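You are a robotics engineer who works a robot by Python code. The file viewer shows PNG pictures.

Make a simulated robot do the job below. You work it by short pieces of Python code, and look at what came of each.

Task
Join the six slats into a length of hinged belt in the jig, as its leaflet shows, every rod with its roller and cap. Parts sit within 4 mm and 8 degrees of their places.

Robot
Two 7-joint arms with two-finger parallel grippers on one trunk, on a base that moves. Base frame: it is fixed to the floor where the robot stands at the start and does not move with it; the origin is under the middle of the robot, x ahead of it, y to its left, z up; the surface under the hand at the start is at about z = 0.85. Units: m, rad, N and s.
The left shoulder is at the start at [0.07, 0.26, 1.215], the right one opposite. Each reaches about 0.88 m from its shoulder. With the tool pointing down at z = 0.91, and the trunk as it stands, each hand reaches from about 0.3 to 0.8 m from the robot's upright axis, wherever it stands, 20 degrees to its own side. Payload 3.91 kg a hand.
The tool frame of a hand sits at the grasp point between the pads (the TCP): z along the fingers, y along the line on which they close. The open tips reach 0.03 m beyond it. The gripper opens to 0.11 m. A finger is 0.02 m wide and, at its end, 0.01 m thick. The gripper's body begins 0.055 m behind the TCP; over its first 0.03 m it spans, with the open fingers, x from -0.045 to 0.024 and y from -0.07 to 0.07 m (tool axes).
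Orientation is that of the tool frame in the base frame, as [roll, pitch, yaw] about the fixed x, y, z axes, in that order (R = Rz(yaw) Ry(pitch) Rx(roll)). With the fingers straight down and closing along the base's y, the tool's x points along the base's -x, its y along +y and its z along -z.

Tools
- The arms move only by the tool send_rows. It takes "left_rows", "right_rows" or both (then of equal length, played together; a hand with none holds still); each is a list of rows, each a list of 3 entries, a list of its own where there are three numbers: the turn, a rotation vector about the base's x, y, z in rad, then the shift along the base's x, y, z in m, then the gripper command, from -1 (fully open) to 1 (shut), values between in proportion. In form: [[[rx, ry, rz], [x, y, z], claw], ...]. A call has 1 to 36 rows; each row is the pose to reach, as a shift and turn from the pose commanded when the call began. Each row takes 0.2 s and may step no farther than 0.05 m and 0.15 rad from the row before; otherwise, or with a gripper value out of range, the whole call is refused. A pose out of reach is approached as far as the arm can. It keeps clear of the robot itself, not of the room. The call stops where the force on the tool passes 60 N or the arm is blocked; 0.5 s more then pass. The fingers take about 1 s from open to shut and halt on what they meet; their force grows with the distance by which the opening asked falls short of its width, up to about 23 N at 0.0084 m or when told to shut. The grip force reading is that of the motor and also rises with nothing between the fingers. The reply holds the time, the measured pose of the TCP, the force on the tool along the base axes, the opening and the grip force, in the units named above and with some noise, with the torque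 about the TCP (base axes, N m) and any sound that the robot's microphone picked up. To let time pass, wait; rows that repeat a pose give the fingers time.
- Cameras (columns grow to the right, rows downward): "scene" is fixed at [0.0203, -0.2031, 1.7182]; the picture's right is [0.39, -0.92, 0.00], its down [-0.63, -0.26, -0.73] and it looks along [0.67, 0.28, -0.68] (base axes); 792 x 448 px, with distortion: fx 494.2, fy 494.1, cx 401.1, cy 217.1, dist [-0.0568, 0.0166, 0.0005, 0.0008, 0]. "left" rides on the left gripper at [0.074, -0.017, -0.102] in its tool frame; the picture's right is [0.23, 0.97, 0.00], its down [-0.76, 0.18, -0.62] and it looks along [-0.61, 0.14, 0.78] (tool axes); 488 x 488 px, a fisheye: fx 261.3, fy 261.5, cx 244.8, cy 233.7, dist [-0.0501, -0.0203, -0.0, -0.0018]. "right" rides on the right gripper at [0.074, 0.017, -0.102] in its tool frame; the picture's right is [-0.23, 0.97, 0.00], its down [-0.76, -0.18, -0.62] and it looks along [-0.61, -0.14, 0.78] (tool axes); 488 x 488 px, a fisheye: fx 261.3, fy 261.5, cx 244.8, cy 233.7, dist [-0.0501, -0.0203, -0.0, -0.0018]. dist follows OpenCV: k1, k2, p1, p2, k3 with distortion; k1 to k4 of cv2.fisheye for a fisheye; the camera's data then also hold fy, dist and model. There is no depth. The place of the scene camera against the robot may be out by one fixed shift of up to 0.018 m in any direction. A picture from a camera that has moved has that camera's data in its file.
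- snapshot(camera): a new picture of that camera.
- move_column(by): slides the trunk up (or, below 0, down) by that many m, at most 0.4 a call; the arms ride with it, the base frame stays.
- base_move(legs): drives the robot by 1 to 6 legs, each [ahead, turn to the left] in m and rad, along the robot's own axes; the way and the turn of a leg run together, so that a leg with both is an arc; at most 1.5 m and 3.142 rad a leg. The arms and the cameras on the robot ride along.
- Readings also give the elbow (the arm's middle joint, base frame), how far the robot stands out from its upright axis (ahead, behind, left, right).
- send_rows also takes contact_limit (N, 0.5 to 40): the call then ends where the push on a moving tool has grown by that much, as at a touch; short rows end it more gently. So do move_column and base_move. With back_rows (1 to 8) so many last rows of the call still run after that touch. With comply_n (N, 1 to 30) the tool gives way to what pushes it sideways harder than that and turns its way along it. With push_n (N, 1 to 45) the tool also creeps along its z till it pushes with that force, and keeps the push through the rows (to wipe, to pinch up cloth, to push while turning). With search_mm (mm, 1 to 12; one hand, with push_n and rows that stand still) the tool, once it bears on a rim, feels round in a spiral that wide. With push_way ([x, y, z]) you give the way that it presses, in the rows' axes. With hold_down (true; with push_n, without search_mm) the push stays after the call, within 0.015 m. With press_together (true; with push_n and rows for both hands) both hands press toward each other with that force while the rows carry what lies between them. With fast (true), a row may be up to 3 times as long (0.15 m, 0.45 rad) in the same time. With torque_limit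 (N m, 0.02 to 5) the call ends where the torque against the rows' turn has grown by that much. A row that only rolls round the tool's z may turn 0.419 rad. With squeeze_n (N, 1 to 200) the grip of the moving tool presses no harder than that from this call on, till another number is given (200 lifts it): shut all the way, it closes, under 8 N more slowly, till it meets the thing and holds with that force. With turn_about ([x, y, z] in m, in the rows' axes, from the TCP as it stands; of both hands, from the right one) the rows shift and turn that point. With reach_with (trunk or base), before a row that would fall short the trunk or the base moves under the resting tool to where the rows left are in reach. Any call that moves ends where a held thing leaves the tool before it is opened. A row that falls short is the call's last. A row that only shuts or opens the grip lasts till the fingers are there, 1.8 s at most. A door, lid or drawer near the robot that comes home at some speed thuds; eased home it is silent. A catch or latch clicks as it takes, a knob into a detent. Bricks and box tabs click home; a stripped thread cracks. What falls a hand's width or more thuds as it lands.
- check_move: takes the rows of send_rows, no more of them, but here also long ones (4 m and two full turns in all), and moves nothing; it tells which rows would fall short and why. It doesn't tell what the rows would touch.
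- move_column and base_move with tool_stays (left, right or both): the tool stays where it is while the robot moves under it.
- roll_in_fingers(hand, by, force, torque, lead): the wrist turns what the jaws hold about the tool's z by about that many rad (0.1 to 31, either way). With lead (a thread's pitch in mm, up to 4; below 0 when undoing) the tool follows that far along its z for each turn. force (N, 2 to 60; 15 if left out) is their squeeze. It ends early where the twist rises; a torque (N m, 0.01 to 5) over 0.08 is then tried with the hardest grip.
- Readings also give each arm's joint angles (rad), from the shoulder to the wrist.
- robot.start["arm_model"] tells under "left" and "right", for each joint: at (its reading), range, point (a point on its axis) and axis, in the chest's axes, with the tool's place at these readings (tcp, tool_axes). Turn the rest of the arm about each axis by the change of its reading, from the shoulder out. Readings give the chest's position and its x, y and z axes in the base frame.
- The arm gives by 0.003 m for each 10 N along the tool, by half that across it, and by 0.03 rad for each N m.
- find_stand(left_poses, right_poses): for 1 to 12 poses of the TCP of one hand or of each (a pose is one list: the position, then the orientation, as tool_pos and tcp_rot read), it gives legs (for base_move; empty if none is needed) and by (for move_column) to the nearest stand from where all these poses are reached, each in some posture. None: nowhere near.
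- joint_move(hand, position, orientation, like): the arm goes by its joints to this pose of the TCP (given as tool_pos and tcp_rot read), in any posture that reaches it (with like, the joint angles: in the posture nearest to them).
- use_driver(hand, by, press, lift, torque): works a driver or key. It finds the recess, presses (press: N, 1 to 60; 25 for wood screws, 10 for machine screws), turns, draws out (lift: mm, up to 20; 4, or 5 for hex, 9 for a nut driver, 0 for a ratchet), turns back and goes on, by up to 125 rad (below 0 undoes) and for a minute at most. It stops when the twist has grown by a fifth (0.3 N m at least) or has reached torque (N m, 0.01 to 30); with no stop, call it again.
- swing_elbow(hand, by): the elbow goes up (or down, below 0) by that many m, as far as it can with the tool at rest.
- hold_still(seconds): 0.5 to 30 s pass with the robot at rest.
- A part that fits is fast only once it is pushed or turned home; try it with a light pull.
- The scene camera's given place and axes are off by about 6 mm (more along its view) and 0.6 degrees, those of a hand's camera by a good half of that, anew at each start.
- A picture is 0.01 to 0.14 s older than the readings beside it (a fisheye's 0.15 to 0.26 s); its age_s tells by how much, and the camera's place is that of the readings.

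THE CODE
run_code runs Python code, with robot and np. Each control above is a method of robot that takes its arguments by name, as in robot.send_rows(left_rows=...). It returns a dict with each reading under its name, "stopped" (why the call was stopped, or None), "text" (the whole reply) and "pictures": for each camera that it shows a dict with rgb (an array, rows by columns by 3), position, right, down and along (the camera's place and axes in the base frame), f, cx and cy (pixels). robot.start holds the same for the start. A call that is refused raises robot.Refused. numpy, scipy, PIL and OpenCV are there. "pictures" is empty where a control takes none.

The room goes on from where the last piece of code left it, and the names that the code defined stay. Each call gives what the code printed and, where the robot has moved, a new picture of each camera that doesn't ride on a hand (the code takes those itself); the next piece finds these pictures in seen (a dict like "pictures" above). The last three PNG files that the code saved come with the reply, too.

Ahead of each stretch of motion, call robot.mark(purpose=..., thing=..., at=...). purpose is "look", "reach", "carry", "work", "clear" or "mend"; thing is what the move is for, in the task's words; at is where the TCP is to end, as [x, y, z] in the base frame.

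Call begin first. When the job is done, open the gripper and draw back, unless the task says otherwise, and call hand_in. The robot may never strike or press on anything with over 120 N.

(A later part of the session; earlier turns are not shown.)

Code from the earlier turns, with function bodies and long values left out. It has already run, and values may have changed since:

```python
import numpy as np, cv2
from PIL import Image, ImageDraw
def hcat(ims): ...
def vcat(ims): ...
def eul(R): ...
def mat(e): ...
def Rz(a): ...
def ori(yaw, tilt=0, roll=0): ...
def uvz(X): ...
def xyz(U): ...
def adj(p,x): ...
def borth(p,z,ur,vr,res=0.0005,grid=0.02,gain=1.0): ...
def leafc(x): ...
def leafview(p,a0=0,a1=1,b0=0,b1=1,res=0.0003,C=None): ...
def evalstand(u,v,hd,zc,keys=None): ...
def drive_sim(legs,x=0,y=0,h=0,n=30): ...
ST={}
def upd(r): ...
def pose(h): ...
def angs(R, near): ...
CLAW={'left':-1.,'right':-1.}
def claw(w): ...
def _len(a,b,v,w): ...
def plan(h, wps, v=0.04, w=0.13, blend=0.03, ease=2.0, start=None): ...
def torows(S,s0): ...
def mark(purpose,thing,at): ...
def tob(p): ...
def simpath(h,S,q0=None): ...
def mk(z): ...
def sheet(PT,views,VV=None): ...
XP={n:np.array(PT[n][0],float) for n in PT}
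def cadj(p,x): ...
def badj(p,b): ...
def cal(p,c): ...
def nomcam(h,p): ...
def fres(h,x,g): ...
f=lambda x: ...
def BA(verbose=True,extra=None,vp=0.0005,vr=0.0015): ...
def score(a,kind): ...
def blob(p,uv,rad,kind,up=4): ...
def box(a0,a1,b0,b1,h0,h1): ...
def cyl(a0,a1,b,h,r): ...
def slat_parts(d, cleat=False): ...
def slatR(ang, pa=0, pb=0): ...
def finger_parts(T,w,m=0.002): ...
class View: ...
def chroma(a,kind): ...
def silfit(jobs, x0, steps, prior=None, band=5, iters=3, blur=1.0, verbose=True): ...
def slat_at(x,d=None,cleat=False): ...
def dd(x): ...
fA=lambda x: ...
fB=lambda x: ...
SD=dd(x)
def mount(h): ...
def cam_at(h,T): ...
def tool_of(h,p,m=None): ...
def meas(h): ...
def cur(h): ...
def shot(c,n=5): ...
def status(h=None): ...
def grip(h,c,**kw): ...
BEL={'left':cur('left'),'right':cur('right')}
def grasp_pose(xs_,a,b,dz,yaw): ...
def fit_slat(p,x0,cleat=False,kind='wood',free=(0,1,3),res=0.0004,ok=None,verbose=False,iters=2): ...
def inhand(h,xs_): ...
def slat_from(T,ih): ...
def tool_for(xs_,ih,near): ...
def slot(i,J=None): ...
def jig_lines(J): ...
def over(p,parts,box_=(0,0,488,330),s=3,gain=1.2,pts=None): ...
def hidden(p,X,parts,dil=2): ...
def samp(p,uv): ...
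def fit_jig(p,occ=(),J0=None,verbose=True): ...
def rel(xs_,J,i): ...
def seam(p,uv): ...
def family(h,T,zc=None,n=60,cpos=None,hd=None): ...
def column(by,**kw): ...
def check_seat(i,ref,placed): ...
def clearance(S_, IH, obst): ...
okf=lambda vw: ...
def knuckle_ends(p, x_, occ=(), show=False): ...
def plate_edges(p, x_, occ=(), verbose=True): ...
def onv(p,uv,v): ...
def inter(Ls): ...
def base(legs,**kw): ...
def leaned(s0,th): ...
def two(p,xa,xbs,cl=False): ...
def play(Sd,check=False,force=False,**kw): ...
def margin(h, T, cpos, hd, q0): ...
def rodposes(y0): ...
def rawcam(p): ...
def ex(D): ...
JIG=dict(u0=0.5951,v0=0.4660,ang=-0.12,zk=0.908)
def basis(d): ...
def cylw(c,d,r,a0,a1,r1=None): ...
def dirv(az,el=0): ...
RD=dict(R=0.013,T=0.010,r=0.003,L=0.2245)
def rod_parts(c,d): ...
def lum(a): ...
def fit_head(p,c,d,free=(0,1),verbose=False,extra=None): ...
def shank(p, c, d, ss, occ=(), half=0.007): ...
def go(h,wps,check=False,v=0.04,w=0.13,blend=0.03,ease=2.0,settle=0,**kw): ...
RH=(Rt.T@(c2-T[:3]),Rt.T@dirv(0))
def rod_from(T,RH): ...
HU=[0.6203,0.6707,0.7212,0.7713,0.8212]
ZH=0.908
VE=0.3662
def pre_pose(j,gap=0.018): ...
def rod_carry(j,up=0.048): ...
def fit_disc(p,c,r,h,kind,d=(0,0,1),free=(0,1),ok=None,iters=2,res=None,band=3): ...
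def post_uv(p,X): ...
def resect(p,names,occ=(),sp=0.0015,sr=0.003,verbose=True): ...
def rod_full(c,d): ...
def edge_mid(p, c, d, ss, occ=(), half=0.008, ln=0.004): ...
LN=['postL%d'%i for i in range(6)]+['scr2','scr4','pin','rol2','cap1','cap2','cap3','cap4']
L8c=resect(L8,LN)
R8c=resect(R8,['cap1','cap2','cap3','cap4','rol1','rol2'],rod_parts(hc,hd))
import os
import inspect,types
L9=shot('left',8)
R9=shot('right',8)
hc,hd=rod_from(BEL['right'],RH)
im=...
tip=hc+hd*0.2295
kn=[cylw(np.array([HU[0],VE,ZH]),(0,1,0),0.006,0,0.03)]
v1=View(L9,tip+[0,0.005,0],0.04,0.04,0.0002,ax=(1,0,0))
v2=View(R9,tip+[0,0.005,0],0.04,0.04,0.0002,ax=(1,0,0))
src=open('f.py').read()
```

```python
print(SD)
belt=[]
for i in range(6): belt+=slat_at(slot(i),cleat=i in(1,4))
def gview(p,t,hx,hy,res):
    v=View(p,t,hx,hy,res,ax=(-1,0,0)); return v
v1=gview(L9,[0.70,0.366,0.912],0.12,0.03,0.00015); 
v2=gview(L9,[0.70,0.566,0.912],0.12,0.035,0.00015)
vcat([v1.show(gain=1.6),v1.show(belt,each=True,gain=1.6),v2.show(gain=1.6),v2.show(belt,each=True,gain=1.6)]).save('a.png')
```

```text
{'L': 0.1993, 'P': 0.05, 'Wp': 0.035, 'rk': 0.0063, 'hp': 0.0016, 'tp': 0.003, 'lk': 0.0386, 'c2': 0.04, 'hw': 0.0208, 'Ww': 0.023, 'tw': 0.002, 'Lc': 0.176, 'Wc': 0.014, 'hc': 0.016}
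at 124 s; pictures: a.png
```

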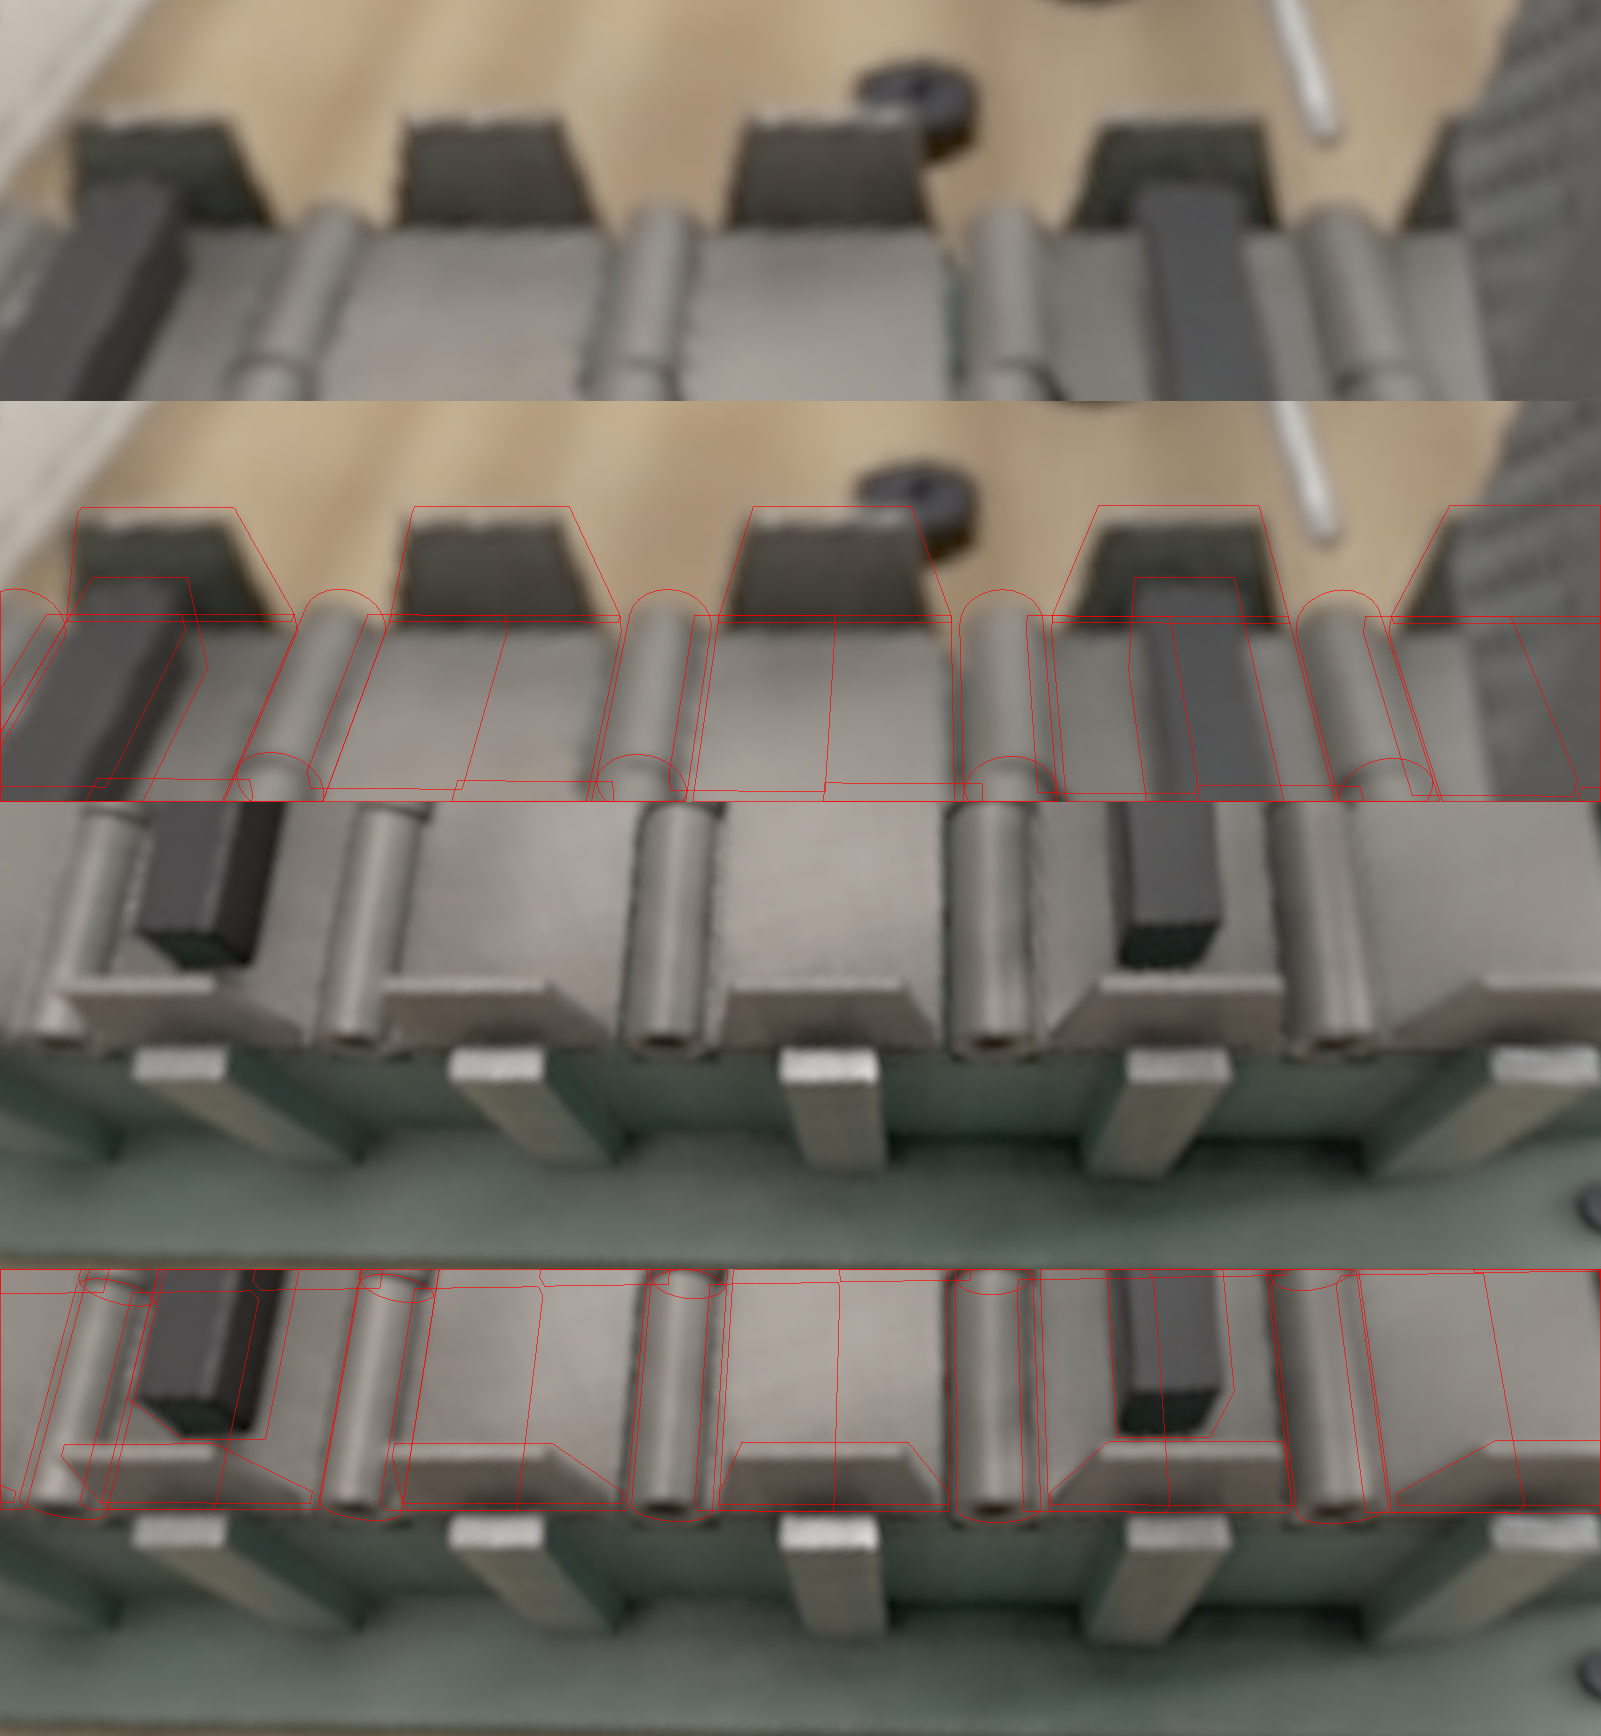

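```python
ZH=0.9072
T=cur('right'); 
A=T.copy(); A[3]-=0.45; A[0]+=0.0003; A[1]+=0.010; A[2]-=0.0012; A[4]=-0.1
Bp=A.copy(); Bp[1]+=0.040
mark('work','rod 1 into hinge 1',[0.6205,0.3475,0.9285])
r=go('right',[np.r_[A,1],np.r_[Bp,1]],v=0.005,blend=0.003,ease=1,settle=1,contact_limit=4)
status('right')
L=shot('left',5); hc,hd=rod_from(BEL['right'],RH); print(hc,hd)
v1=gview(L,[0.64,0.36,0.912],0.06,0.05,0.00015); v1.show(gain=1.5).save('a.png')
```

```text
right [  0.62     0.1603   0.9292 269.4344  -0.1      0.1139] dev [-0.3  1.5  0.1] [-0.21 -0.02 -0.08] w 0.0268 ff 23.0 F [-0.2 -0.  -0.9] T [-0.07 -0.02 -0.01] 
   q [ 1.68  0.35 -2.    2.17 -1.19 -0.13 -1.34] elbow [ 0.657 -0.051  1.287]
   t 126.6 stopped None chest [0.216 0.303 1.259] out [0.561, 0.284, 0.58, 0.437]
[0.6203 0.166  0.9072] [0.0099 0.9999 0.0017]
at 127 s; pictures: scene, a.png
```

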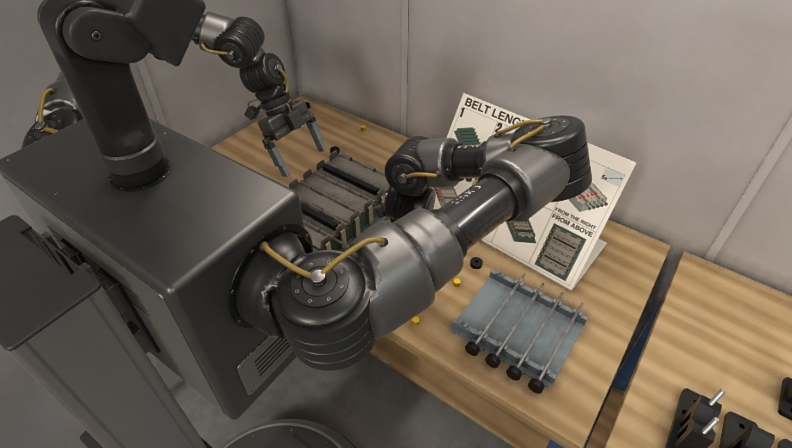

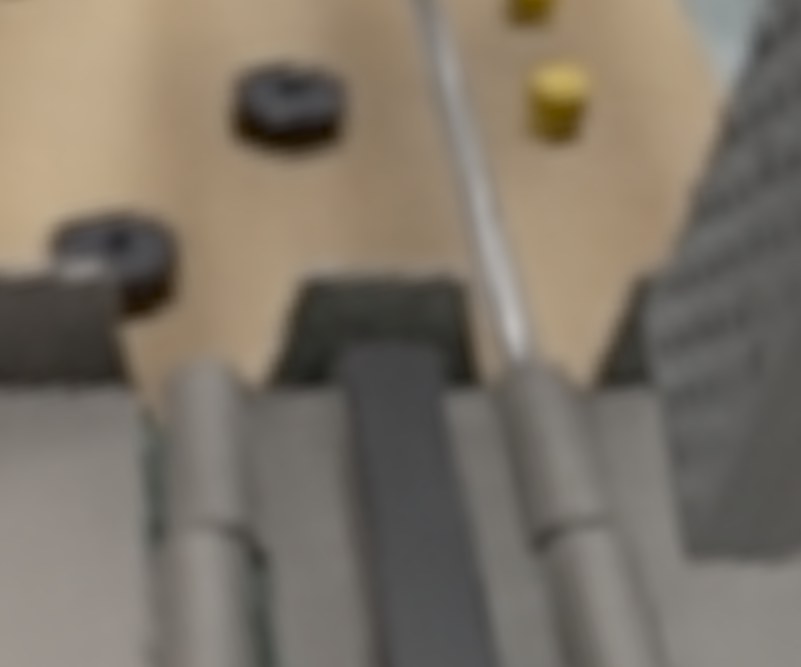

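```python
A=cur('right'); A[1]=0.3455; A[0]+=0.0004
r=go('right',[np.r_[A,1]],v=0.005,ease=1,settle=1,contact_limit=8)
status('right')
L=shot('left',5); R=shot('right',5)
hcat([Image.fromarray(np.uint8(L['rgb'].clip(0,255))).resize((800,800),Image.BICUBIC),Image.fromarray(np.uint8(R['rgb'].clip(0,255))).resize((800,800),Image.BICUBIC)]).save('a.png')
```

```text
right [  0.6205   0.3459   0.9287 269.3017  -0.1241   0.1105] dev [ 0.2  0.8 -1.1] [-0.27 -0.05 -0.01] w 0.0268 ff 23.1 F [ 0.5 -0.3  0.7] T [-0.03  0.   -0.02] 
   q [ 1.63 -0.13 -1.91  1.76 -1.22 -0.01 -1.23] elbow [0.659 0.131 1.277]
   t 135.3 stopped None chest [0.216 0.303 1.265] out [0.561, 0.284, 0.58, 0.324]
at 135 s; pictures: scene, a.png
```

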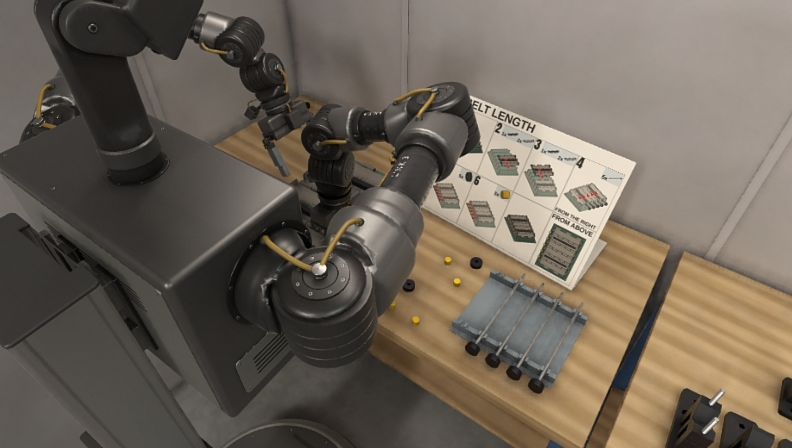

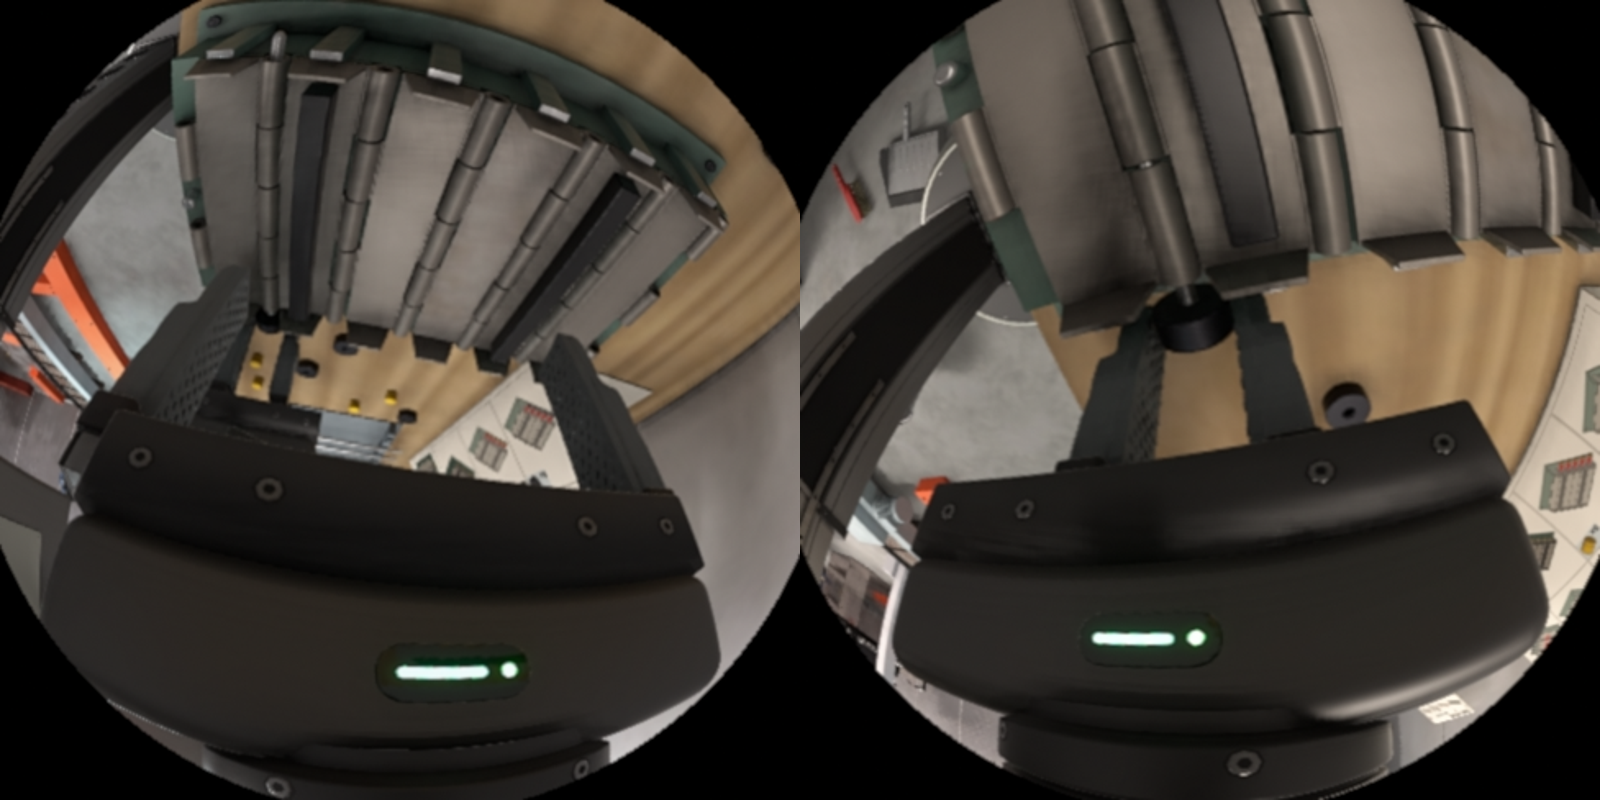

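```python
R10=R; L10=L
def home(j,extra=0.0003):
    T=cur('right'); a=T.copy(); a[1]-=0.0125
    mark('work','rod %d pushed home'%(j+1),T)
    grip('right',claw(0.033))
    S=np.vstack([plan('right',[np.r_[a,claw(0.033)]],v=0.008,ease=1)])
    n=claw(0.015); S=np.vstack([S,np.r_[a,n],np.r_[a,n]])
    play({'right':S},gain=0)
    b=T.copy(); b[1]+=extra
    r=go('right',[np.r_[b,n]],v=0.005,ease=1,settle=1,contact_limit=4); status('right'); return r
r=home(0)
L=shot('left',5); R=shot('right',5)
def endviews(j,L,R):
    hp=np.array([HU[j],0.3607,ZH]); 
    a=View(R,hp,0.04,0.03,0.0001,ax=(1,0,0)).show(gain=1.8)
    b=View(L,[HU[j],0.575,ZH],0.04,0.03,0.0001,ax=(1,0,0)).show(gain=1.5)
    return hcat([a,b])
vcat([endviews(0,L10,R10),endviews(0,L,R)]).save('a.png')
```

```text
STOPPED stopped in row 5 (right hand): the force on the tool changed by as much as was asked; the commanded pose now lies on the row's line, as far along as the tool got
stopped in row 5 (right hand): the force on the tool changed by as much as was asked; the commanded pose now lies on the row's line, as far along as the tool got
right [  0.6198   0.3429   0.9283 269.2255  -0.1497   0.0716] dev [-0.7 -3.3 -0.4] [-0.08 -0.03 -0.04] w 0.0147 ff 0.1 F [ 0.3 -0.  -1.4] T [-0.03  0.    0.01] 
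   q [ 1.63 -0.12 -1.91  1.77 -1.22 -0.01 -1.23] elbow [0.662 0.127 1.275]
   t 139.5 stopped stopped in row 5 (right hand): the force on the tool changed by as much as was asked; the commanded pose now lies on the row's line, as far along as the tool got chest [0.216 0.303 1.265] out [0.561, 0.284, 0.58, 0.323]
at 139 s; pictures: scene, a.png
```

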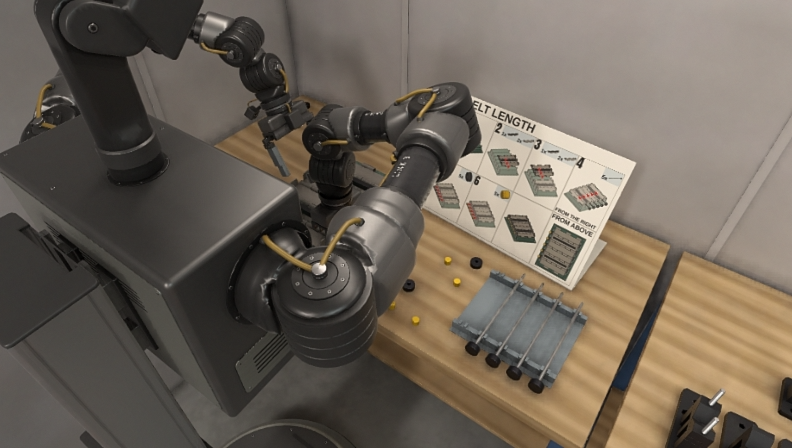

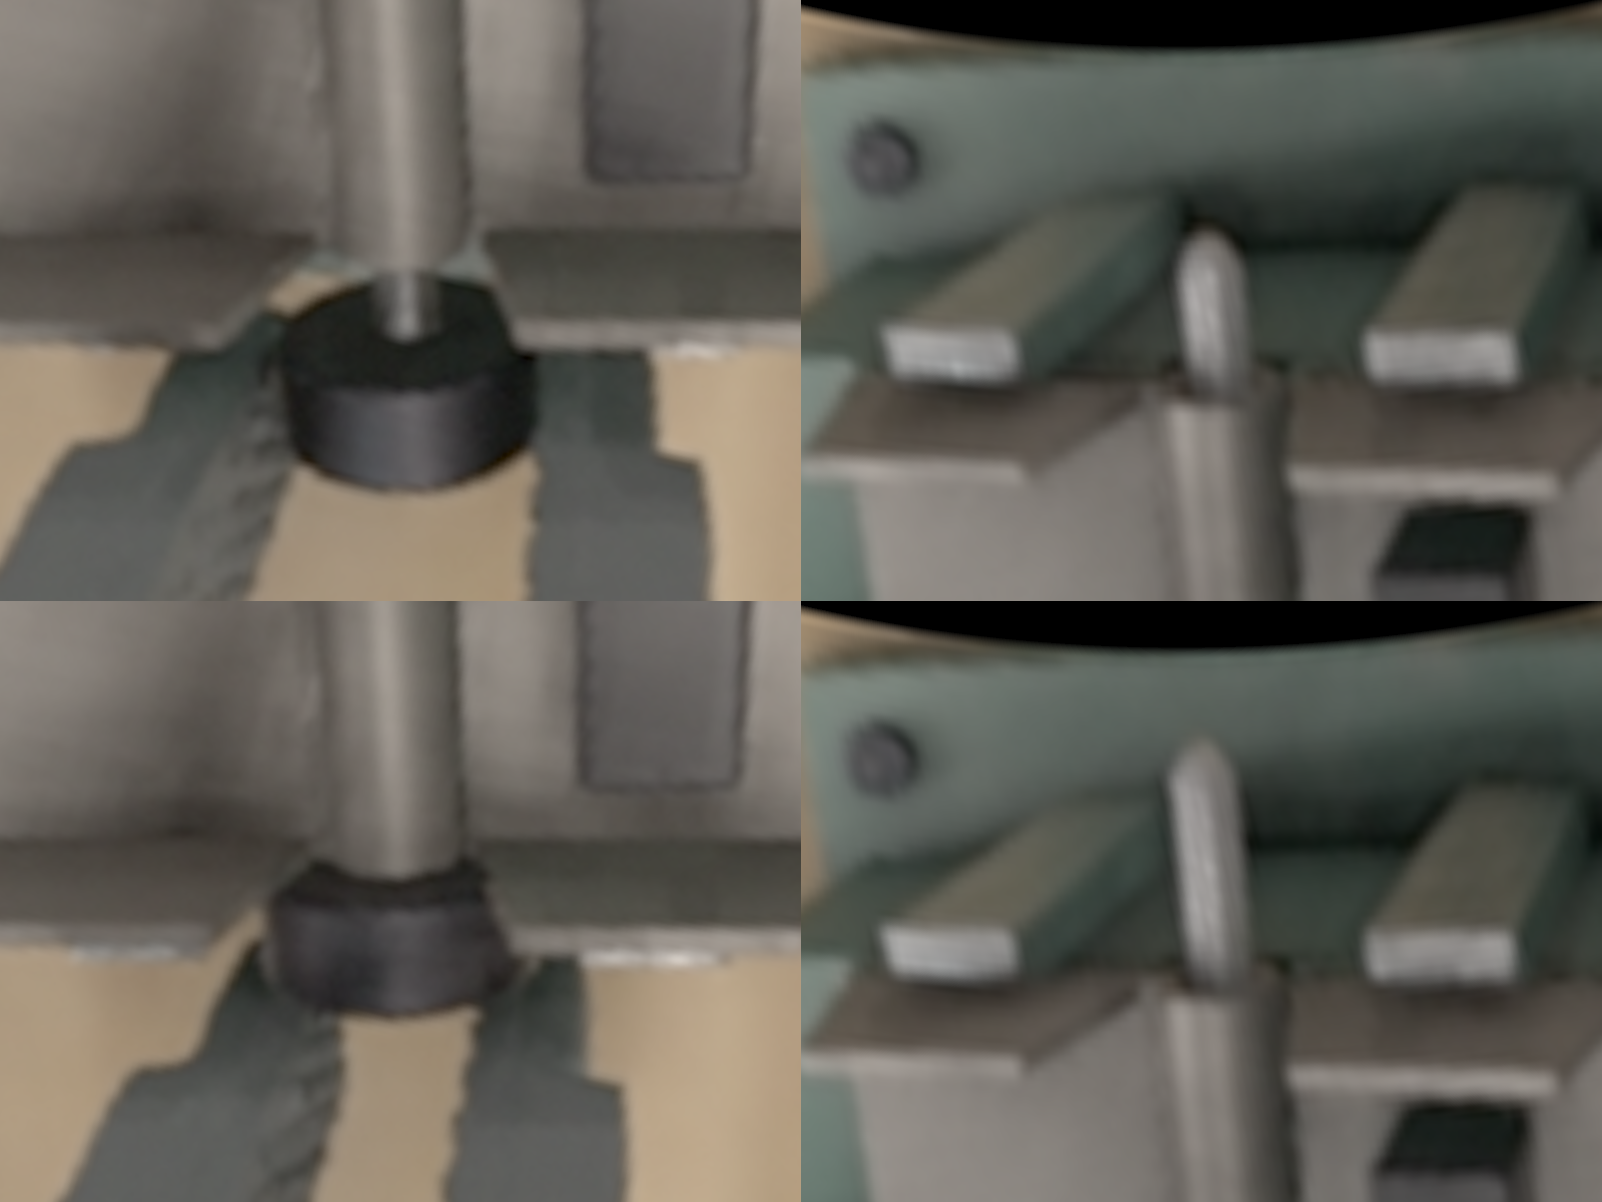

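```python
def to_rod(j):
    T=cur('right'); H=XP['head%d'%j]; G=np.array([H[0]-0.0046,H[1],0.8965,180,0,0]); o=claw(0.0325)
    a=T.copy(); a[1]-=0.03; a[2]+=0.012
    m=np.r_[(a[:2]+G[:2])/2,0.975,(T[3]+180)/2,0,0]
    P=G.copy(); P[2]=0.945
    mark('reach','rod %d'%(j+1),G)
    r=go('right',[np.r_[a,CLAW['right']],np.r_[m,o],np.r_[P,o]],v=0.04,w=0.14,blend=0.06,settle=1); status('right'); return r
def see_rod(j):
    R=shot('right',6); c0=XP['head%d'%j].copy(); c0[2]=0.8745
    c,vw=fit_head(R,c0,(1,0,0)); print('head',c,'d',np.round((c-c0)*1000,1))
    sh=shank(R,c,(1,0,0),[0.04,0.06,0.08,0.1,0.12],occ=finger_parts(R['tool'],R['w'])); print([(s[0],round(s[1]*1000,1),round(s[2]*1000,1)) for s in sh])
    hcat([Image.fromarray(np.uint8(R['rgb'].clip(0,255))).resize((700,700),Image.BICUBIC),vw.show(rod_parts(c,(1,0,0)),sc=2,each=True)]).save('a.png'); return R,c
r=to_rod(1); R,c=see_rod(1)
for j in range(1,5):
    print(j,np.round(pre_pose(j),4))
print(np.round(np.array([x[:7] for x in rod_carry(1)]),4))
```

```text
right [  0.5711  -0.019    0.9447 179.9825   0.0325   0.0592] dev [ 0.6  0.2 -0.6] [-0.03  0.07  0.12] w 0.0325 ff 0.0 F [ 0.2 -0.7 -0.3] T [0.03 0.03 0.05] 
   q [ 1.73  0.92 -2.1   2.4  -1.22 -0.23 -0.13] elbow [ 0.546 -0.233  1.299]
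   t 142.8 stopped None chest [0.216 0.304 1.272] out [0.561, 0.284, 0.58, 0.621]
head [ 0.5758 -0.02    0.8745] d [ 0.4 -0.9  0. ]
[(0.04, np.float64(0.5), np.float64(8.0)), (0.06, np.float64(0.2), np.float64(3.1)), (0.08, np.float64(0.2), np.float64(2.8)), (0.1, np.float64(-0.5), np.float64(3.8)), (0.12, np.float64(0.6), np.float64(6.4))]
1 [  0.6702   0.113    0.9292 269.88     0.       0.    ]
2 [  0.7207   0.113    0.9292 269.88     0.       0.    ]
3 [  0.7708   0.113    0.9292 269.88     0.       0.    ]
4 [  0.8207   0.113    0.9292 269.88     0.       0.    ]
[[  0.5711  -0.019    0.9747 179.9825   0.0325   0.0592   1.    ]
 [  0.5859   0.0008   0.9927 199.9825   0.       0.       1.    ]
 [  0.6702   0.101    0.9352 269.88     0.       0.       1.    ]
 [  0.6702   0.113    0.9292 269.88     0.       0.       1.    ]]
at 143 s; pictures: scene, a.png
```

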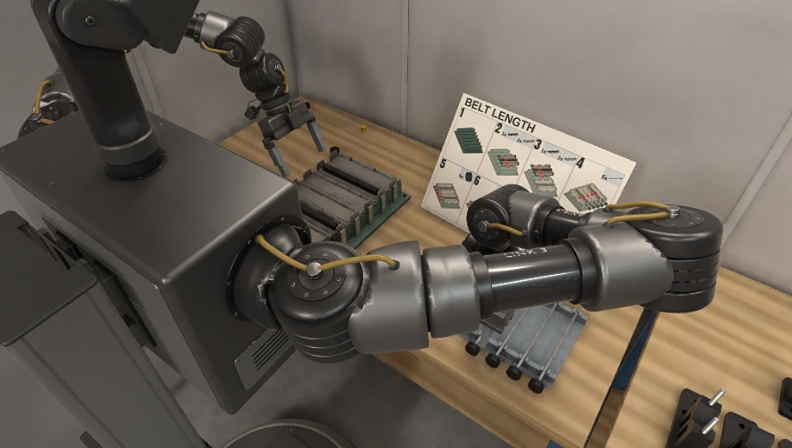

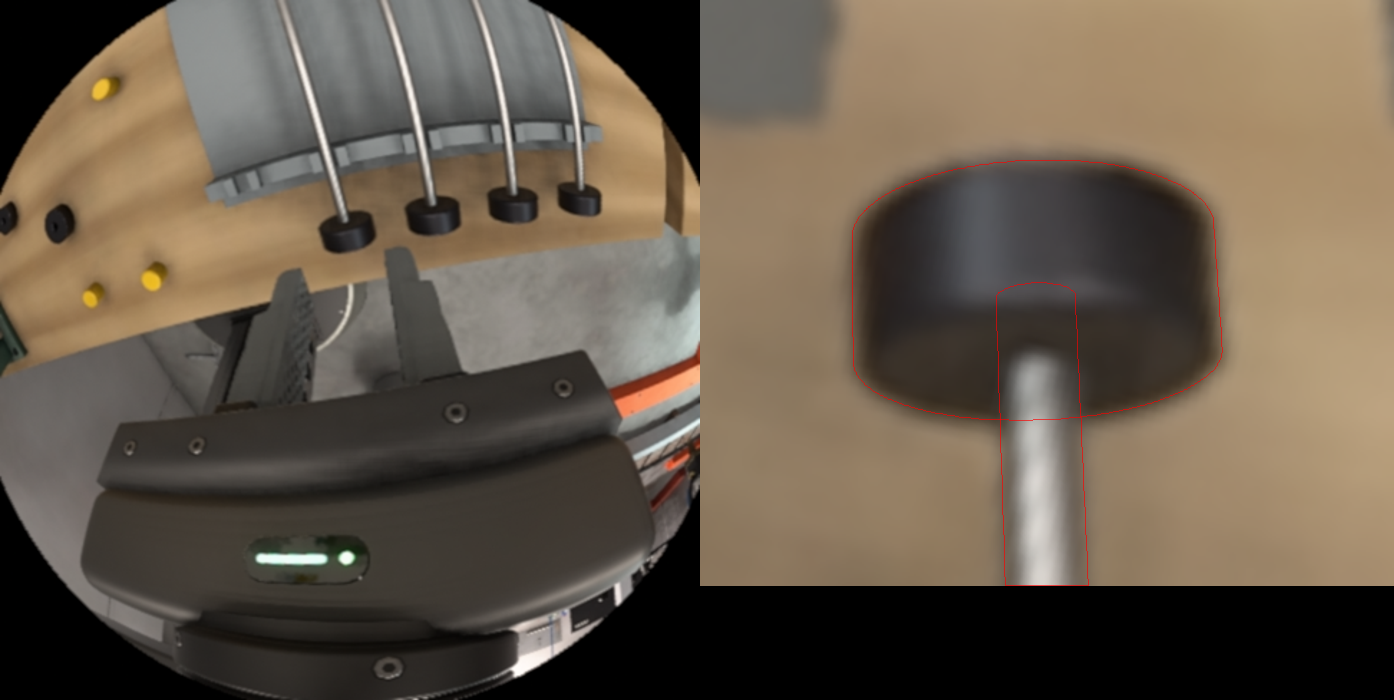

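```python
def leaf_clear(X):
    # distance (m, along u) in front of the leaflet
    v=X[...,1]; ub=0.838+(v+0.12)*(0.034/0.42); return np.where((v>-0.14)&(v<0.32),ub+(X[...,2]-0.85)*0.47-X[...,0],1)
def pre2(j): 
    P=pre_pose(j); P[0]=HU[j]-0.0002; P[1]=0.114; P[2]=ZH+0.022; P[3]=269.6; P[4]=0; return P
def carry_rod(j,do=True):
    T=cur('right'); P=pre2(j); a=T.copy(); a[2]+=0.03
    b=T+[0.012,0.02,0.05,22,0,0]; c=P+[0,-0.014,0.008,0,0,0]
    m=(b+c)/2; m[3]+=4*j; m[2]=0.945; m[0]-=0.004*j
    S=plan('right',[np.r_[a,1,0.02],np.r_[b,1],np.r_[m,1],np.r_[c,1],np.r_[P,1,0.015]],v=0.035,w=0.12,blend=0.03)
    tips=np.array([(lambda q:q[0]+q[1]*0.2295)(rod_from(s[:6],RH)) for s in S]); print('leaflet',leaf_clear(tips).min().round(3),'tip vmax',tips[:,1].max().round(4),'rows',len(S))
    if not do: return S,tips
    assert leaf_clear(tips).min()>0.015 and tips[:,1].max()<0.352
    mark('carry','rod %d'%(j+1),P); r=play({'right':np.vstack([S,S[-1:]])}); status('right'); return r
def take_rod(j,c):
    G=np.array([c[0]-0.0046,c[1],0.8965,180,0,0])
    r=go('right',[np.r_[G,CLAW['right']]],v=0.02,ease=2); assert not r['stopped']
    grip('right',1); print('w',ST['right_grip_width'],ST['right_finger_force'],np.round(uvz(ST['right_contact_force']),1))
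    assert 0.0255<ST['right_grip_width']<0.028
def see_tip(j):
    R=shot('right',6); L=shot('left',6); hc,hd=rod_from(BEL['right'],RH)
    c,vw=fit_head(R,hc,hd,extra=finger_parts(R['tool'],R['w'],0.001)); print('head in hand',np.round((c-hc)*1000,1))
    print('R',[(s[0],round(s[1]*1000,1),round(s[2]*1000,1),np.sign(s[4][0])) for s in edge_mid(R,hc,hd,[0.03,0.05,0.07,0.09,0.1])])
    print('L',[(s[0],round(s[1]*1000,1),round(s[2]*1000,1),np.sign(s[4][0])) for s in edge_mid(L,hc,hd,[0.1,0.13,0.16,0.19,0.205,0.218])])
    tip=hc+hd*0.2295; print('tip',tip)
    kn=[cylw(np.array([HU[j],VE,ZH]),(0,1,0),0.006,0,0.038)]
    v1=View(L,tip+[0,0.005,0],0.04,0.04,0.0001,ax=(-1,0,0))
    hcat([v1.show(),v1.show(rod_full(hc,hd)+kn,each=True)]).save('a.png'); return L,R
take_rod(1,c); r=carry_rod(1); L,R=see_tip(1)
```

```text
w 0.0267 22.8 [-0.7  1.1 -0.1]
leaflet 0.054 tip vmax 0.3492 rows 17
right [  0.6706   0.1144   0.9294 269.6118   0.0398   0.0601] dev [0.2 0.8 0.4] [0.02 0.08 0.12] w 0.0266 ff 22.4 F [ 0.8 -0.1 -0.4] T [-0.06  0.02  0.  ] 
   q [ 1.66  0.48 -2.01  2.01 -1.18 -0.1  -1.62] elbow [ 0.642 -0.096  1.291]
   t 148.5 stopped None chest [0.216 0.304 1.273] out [0.561, 0.284, 0.58, 0.485]
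head in hand [ 0.1 -0.5  0. ]
R [(0.03, np.float64(0.1), np.float64(5.7), np.float64(1.0)), (0.05, np.float64(0.2), np.float64(5.9), np.float64(1.0)), (0.07, np.float64(0.3), np.float64(5.7), np.float64(1.0)), (0.09, np.float64(0.5), np.float64(5.3), np.float64(1.0)), (0.1, np.float64(0.5), np.float64(5.3), np.float64(1.0))]
L [(0.1, np.float64(-0.5), np.float64(6.3), np.float64(1.0)), (0.13, np.float64(-0.8), np.float64(7.1), np.float64(1.0)), (0.16, np.float64(-0.6), np.float64(7.0), np.float64(1.0)), (0.19, np.float64(-0.4), np.float64(6.7), np.float64(1.0))]
tip [0.6724 0.3495 0.9073]
at 149 s; pictures: scene, a.png
```

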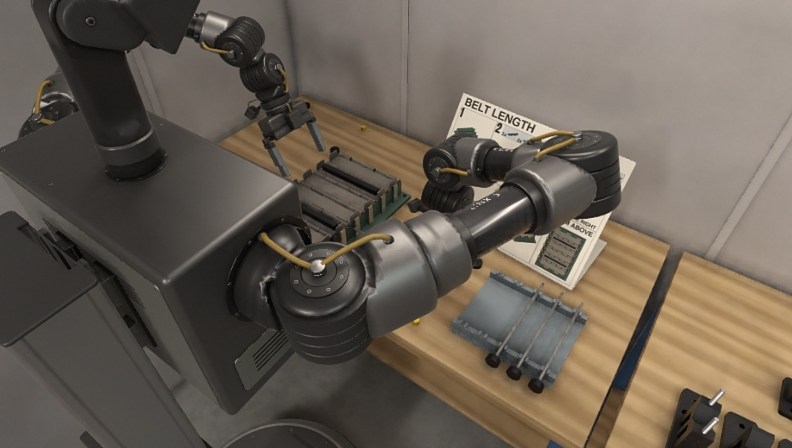

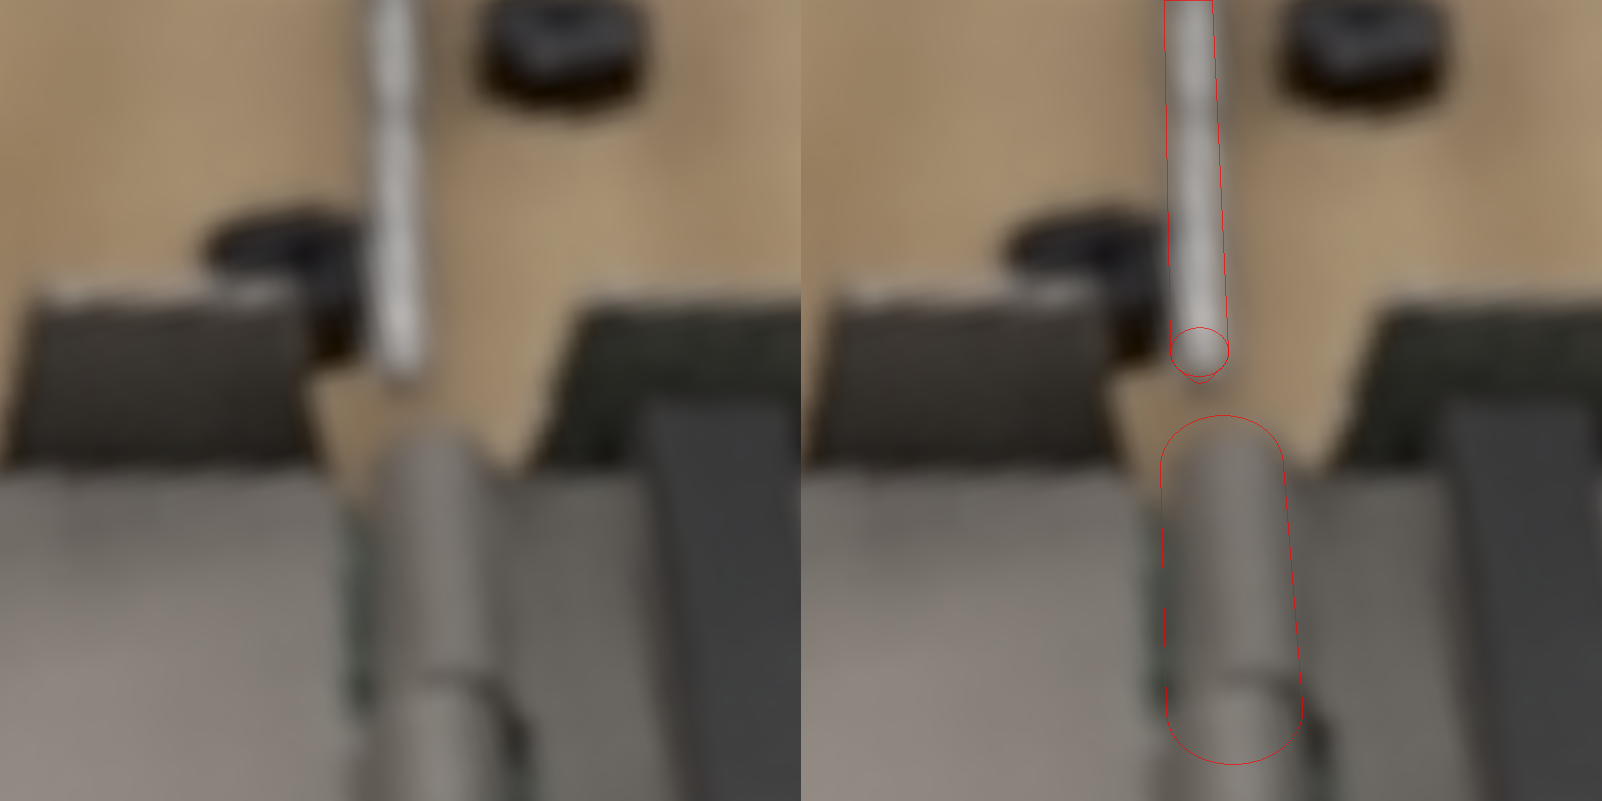

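```python
def feed(j,dyaw,du,dz=0):
    T=cur('right'); A=T+[du,0.009,dz,dyaw,0,0]; E=A.copy(); E[1]=0.3455; E[0]+=0.0004
    mark('work','rod %d into hinge %d'%(j+1,j+1),E)
    s=np.r_[0.33,0.7,1.0][:,None]; S=np.vstack([T+(A-T)*s,A+(E-A)*np.r_[0.02,0.04,0.065,np.linspace(0.065,1,30)[1:],1][:,None]])
    r=play({'right':np.c_[S,np.ones(len(S))]},contact_limit=5,gain=0); status('right'); return r
r=feed(1,0.45,-0.0004)
if not r['stopped']:
    r=home(1,-0.0008)
L=shot('left',5); R=shot('right',5); endviews(1,L,R).save('a.png')
```

```text
right [  0.6706   0.3455   0.9294 270.0618   0.0398   0.0601] dev [-0.6  0.8  0. ] [-0.08  0.27  0.03] w 0.0266 ff 22.9 F [ 0.6 -0.4 -1.1] T [-0.02  0.02 -0.09] 
   q [ 1.6  -0.12 -1.92  1.56 -1.22  0.03 -1.44] elbow [0.664 0.126 1.278]
   t 158.6 stopped None chest [0.216 0.304 1.277] out [0.561, 0.284, 0.58, 0.323]
right [  0.6706   0.3447   0.9294 270.0618   0.0398   0.0601] dev [-0.1 -2.   0.3] [-0.07  0.3   0.06] w 0.0148 ff 0.4 F [ 0.3 -1.1 -0.2] T [0.01 0.   0.01] 
   q [ 1.6  -0.11 -1.92  1.56 -1.22  0.03 -1.44] elbow [0.664 0.124 1.275]
   t 162.1 stopped None chest [0.215 0.303 1.277] out [0.561, 0.284, 0.579, 0.323]
at 162 s; pictures: scene, a.png
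```

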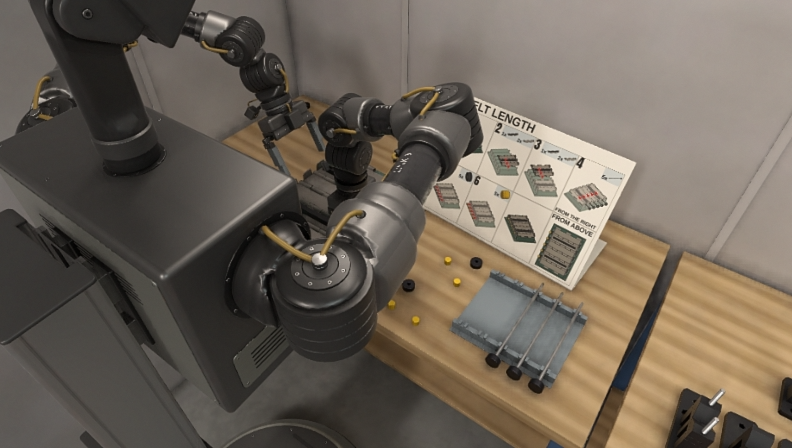

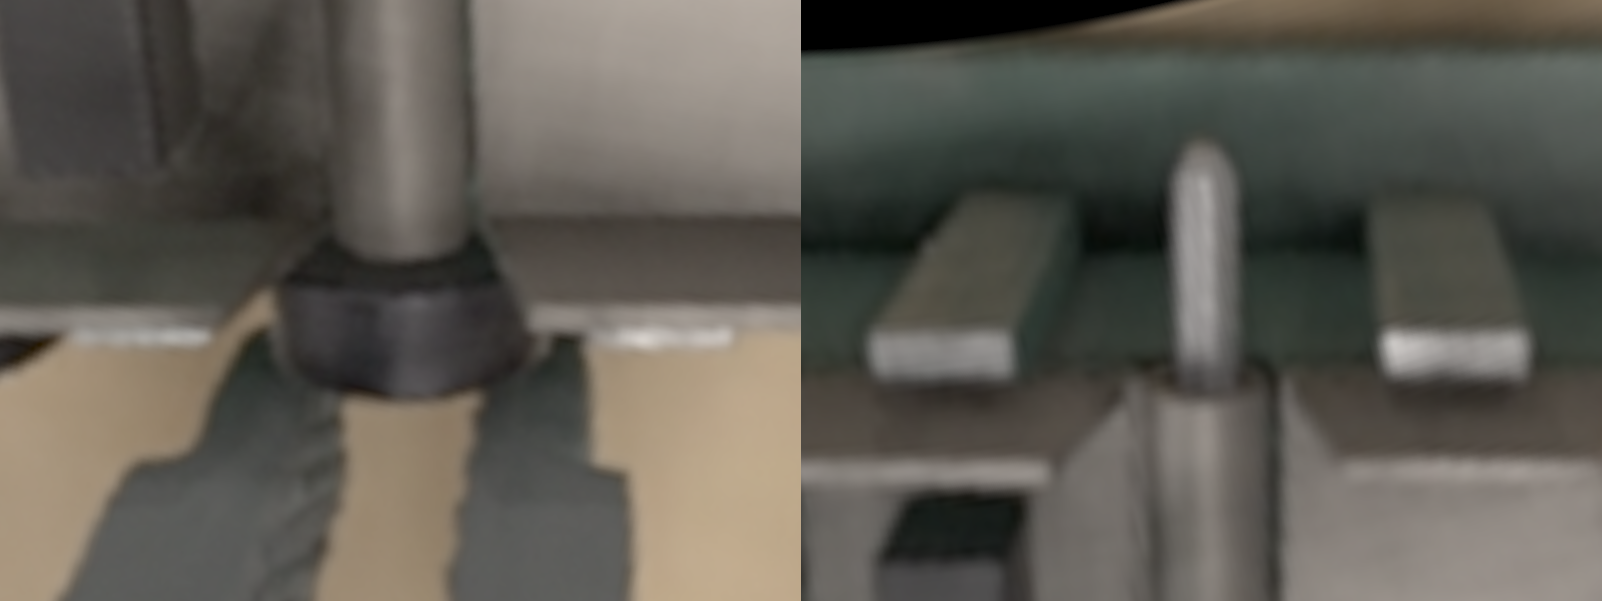

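```python
def pre2(j): 
    return np.array([HU[j]-0.0006,0.114,ZH+0.022,269.85,0,0])
r=to_rod(2); R,c=see_rod(2); assert np.linalg.norm((c-XP['head2'])[:2])<0.003
take_rod(2,c); r=carry_rod(2); L,R=see_tip(2)
```

```text
right [  0.5708  -0.0633   0.945  180.0597  -0.0037  -0.0853] dev [-0.2 -0.7 -0.1] [ 0.12 -0.01 -0.17] w 0.0318 ff 0.1 F [ 0.6  0.1 -0.6] T [0.   0.   0.03] 
   q [ 1.67  1.09 -2.05  2.33 -1.24 -0.23 -0.35] elbow [ 0.499 -0.269  1.289]
   t 165.5 stopped None chest [0.217 0.304 1.284] out [0.561, 0.284, 0.58, 0.654]
head [ 0.5755 -0.064   0.8745] d [ 0.  -1.1  0. ]
[(0.04, np.float64(0.6), np.float64(7.9)), (0.06, np.float64(0.2), np.float64(3.0)), (0.08, np.float64(0.3), np.float64(2.7)), (0.1, np.float64(0.4), np.float64(2.5)), (0.12, np.float64(0.8), np.float64(5.7))]
w 0.0269 23.1 [-0.4 -0.4  0.3]
leaflet 0.05 tip vmax 0.3492 rows 18
right [  0.7205   0.1142   0.9291 269.7716  -0.0443   0.0664] dev [-0.2  0.4 -0.2] [-0.16 -0.09  0.13] w 0.0269 ff 23.5 F [ 0.7 -0.1  0. ] T [-0.05  0.01 -0.01] 
   q [ 1.58  0.47 -1.92  1.78 -1.23 -0.06 -1.82] elbow [ 0.644 -0.092  1.275]
   t 171.8 stopped None chest [0.217 0.304 1.284] out [0.561, 0.284, 0.579, 0.478]
head in hand [ 0.  -0.9  0. ]
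R [(0.03, np.float64(-0.1), np.float64(5.7), np.float64(1.0)), (0.05, np.float64(-0.1), np.float64(5.7), np.float64(1.0)), (0.07, np.float64(-0.2), np.float64(5.5), np.float64(1.0)), (0.09, np.float64(-0.2), np.float64(5.4), np.float64(1.0)), (0.1, np.float64(-0.2), np.float64(5.4), np.float64(1.0))]
L [(0.1, np.float64(-1.4), np.float64(6.8), np.float64(1.0)), (0.13, np.float64(-1.5), np.float64(7.0), np.float64(1.0)), (0.16, np.float64(-2.1), np.float64(6.4), np.float64(1.0)), (0.19, np.float64(-2.2), np.float64(6.7), np.float64(1.0)), (0.205, np.float64(-2.3), np.float64(6.1), np.float64(1.0)), (0.218, np.float64(-2.3), np.float64(5.8), np.float64(1.0))]
tip [0.7216 0.3494 0.9073]
at 172 s; pictures: scene, a.png
```

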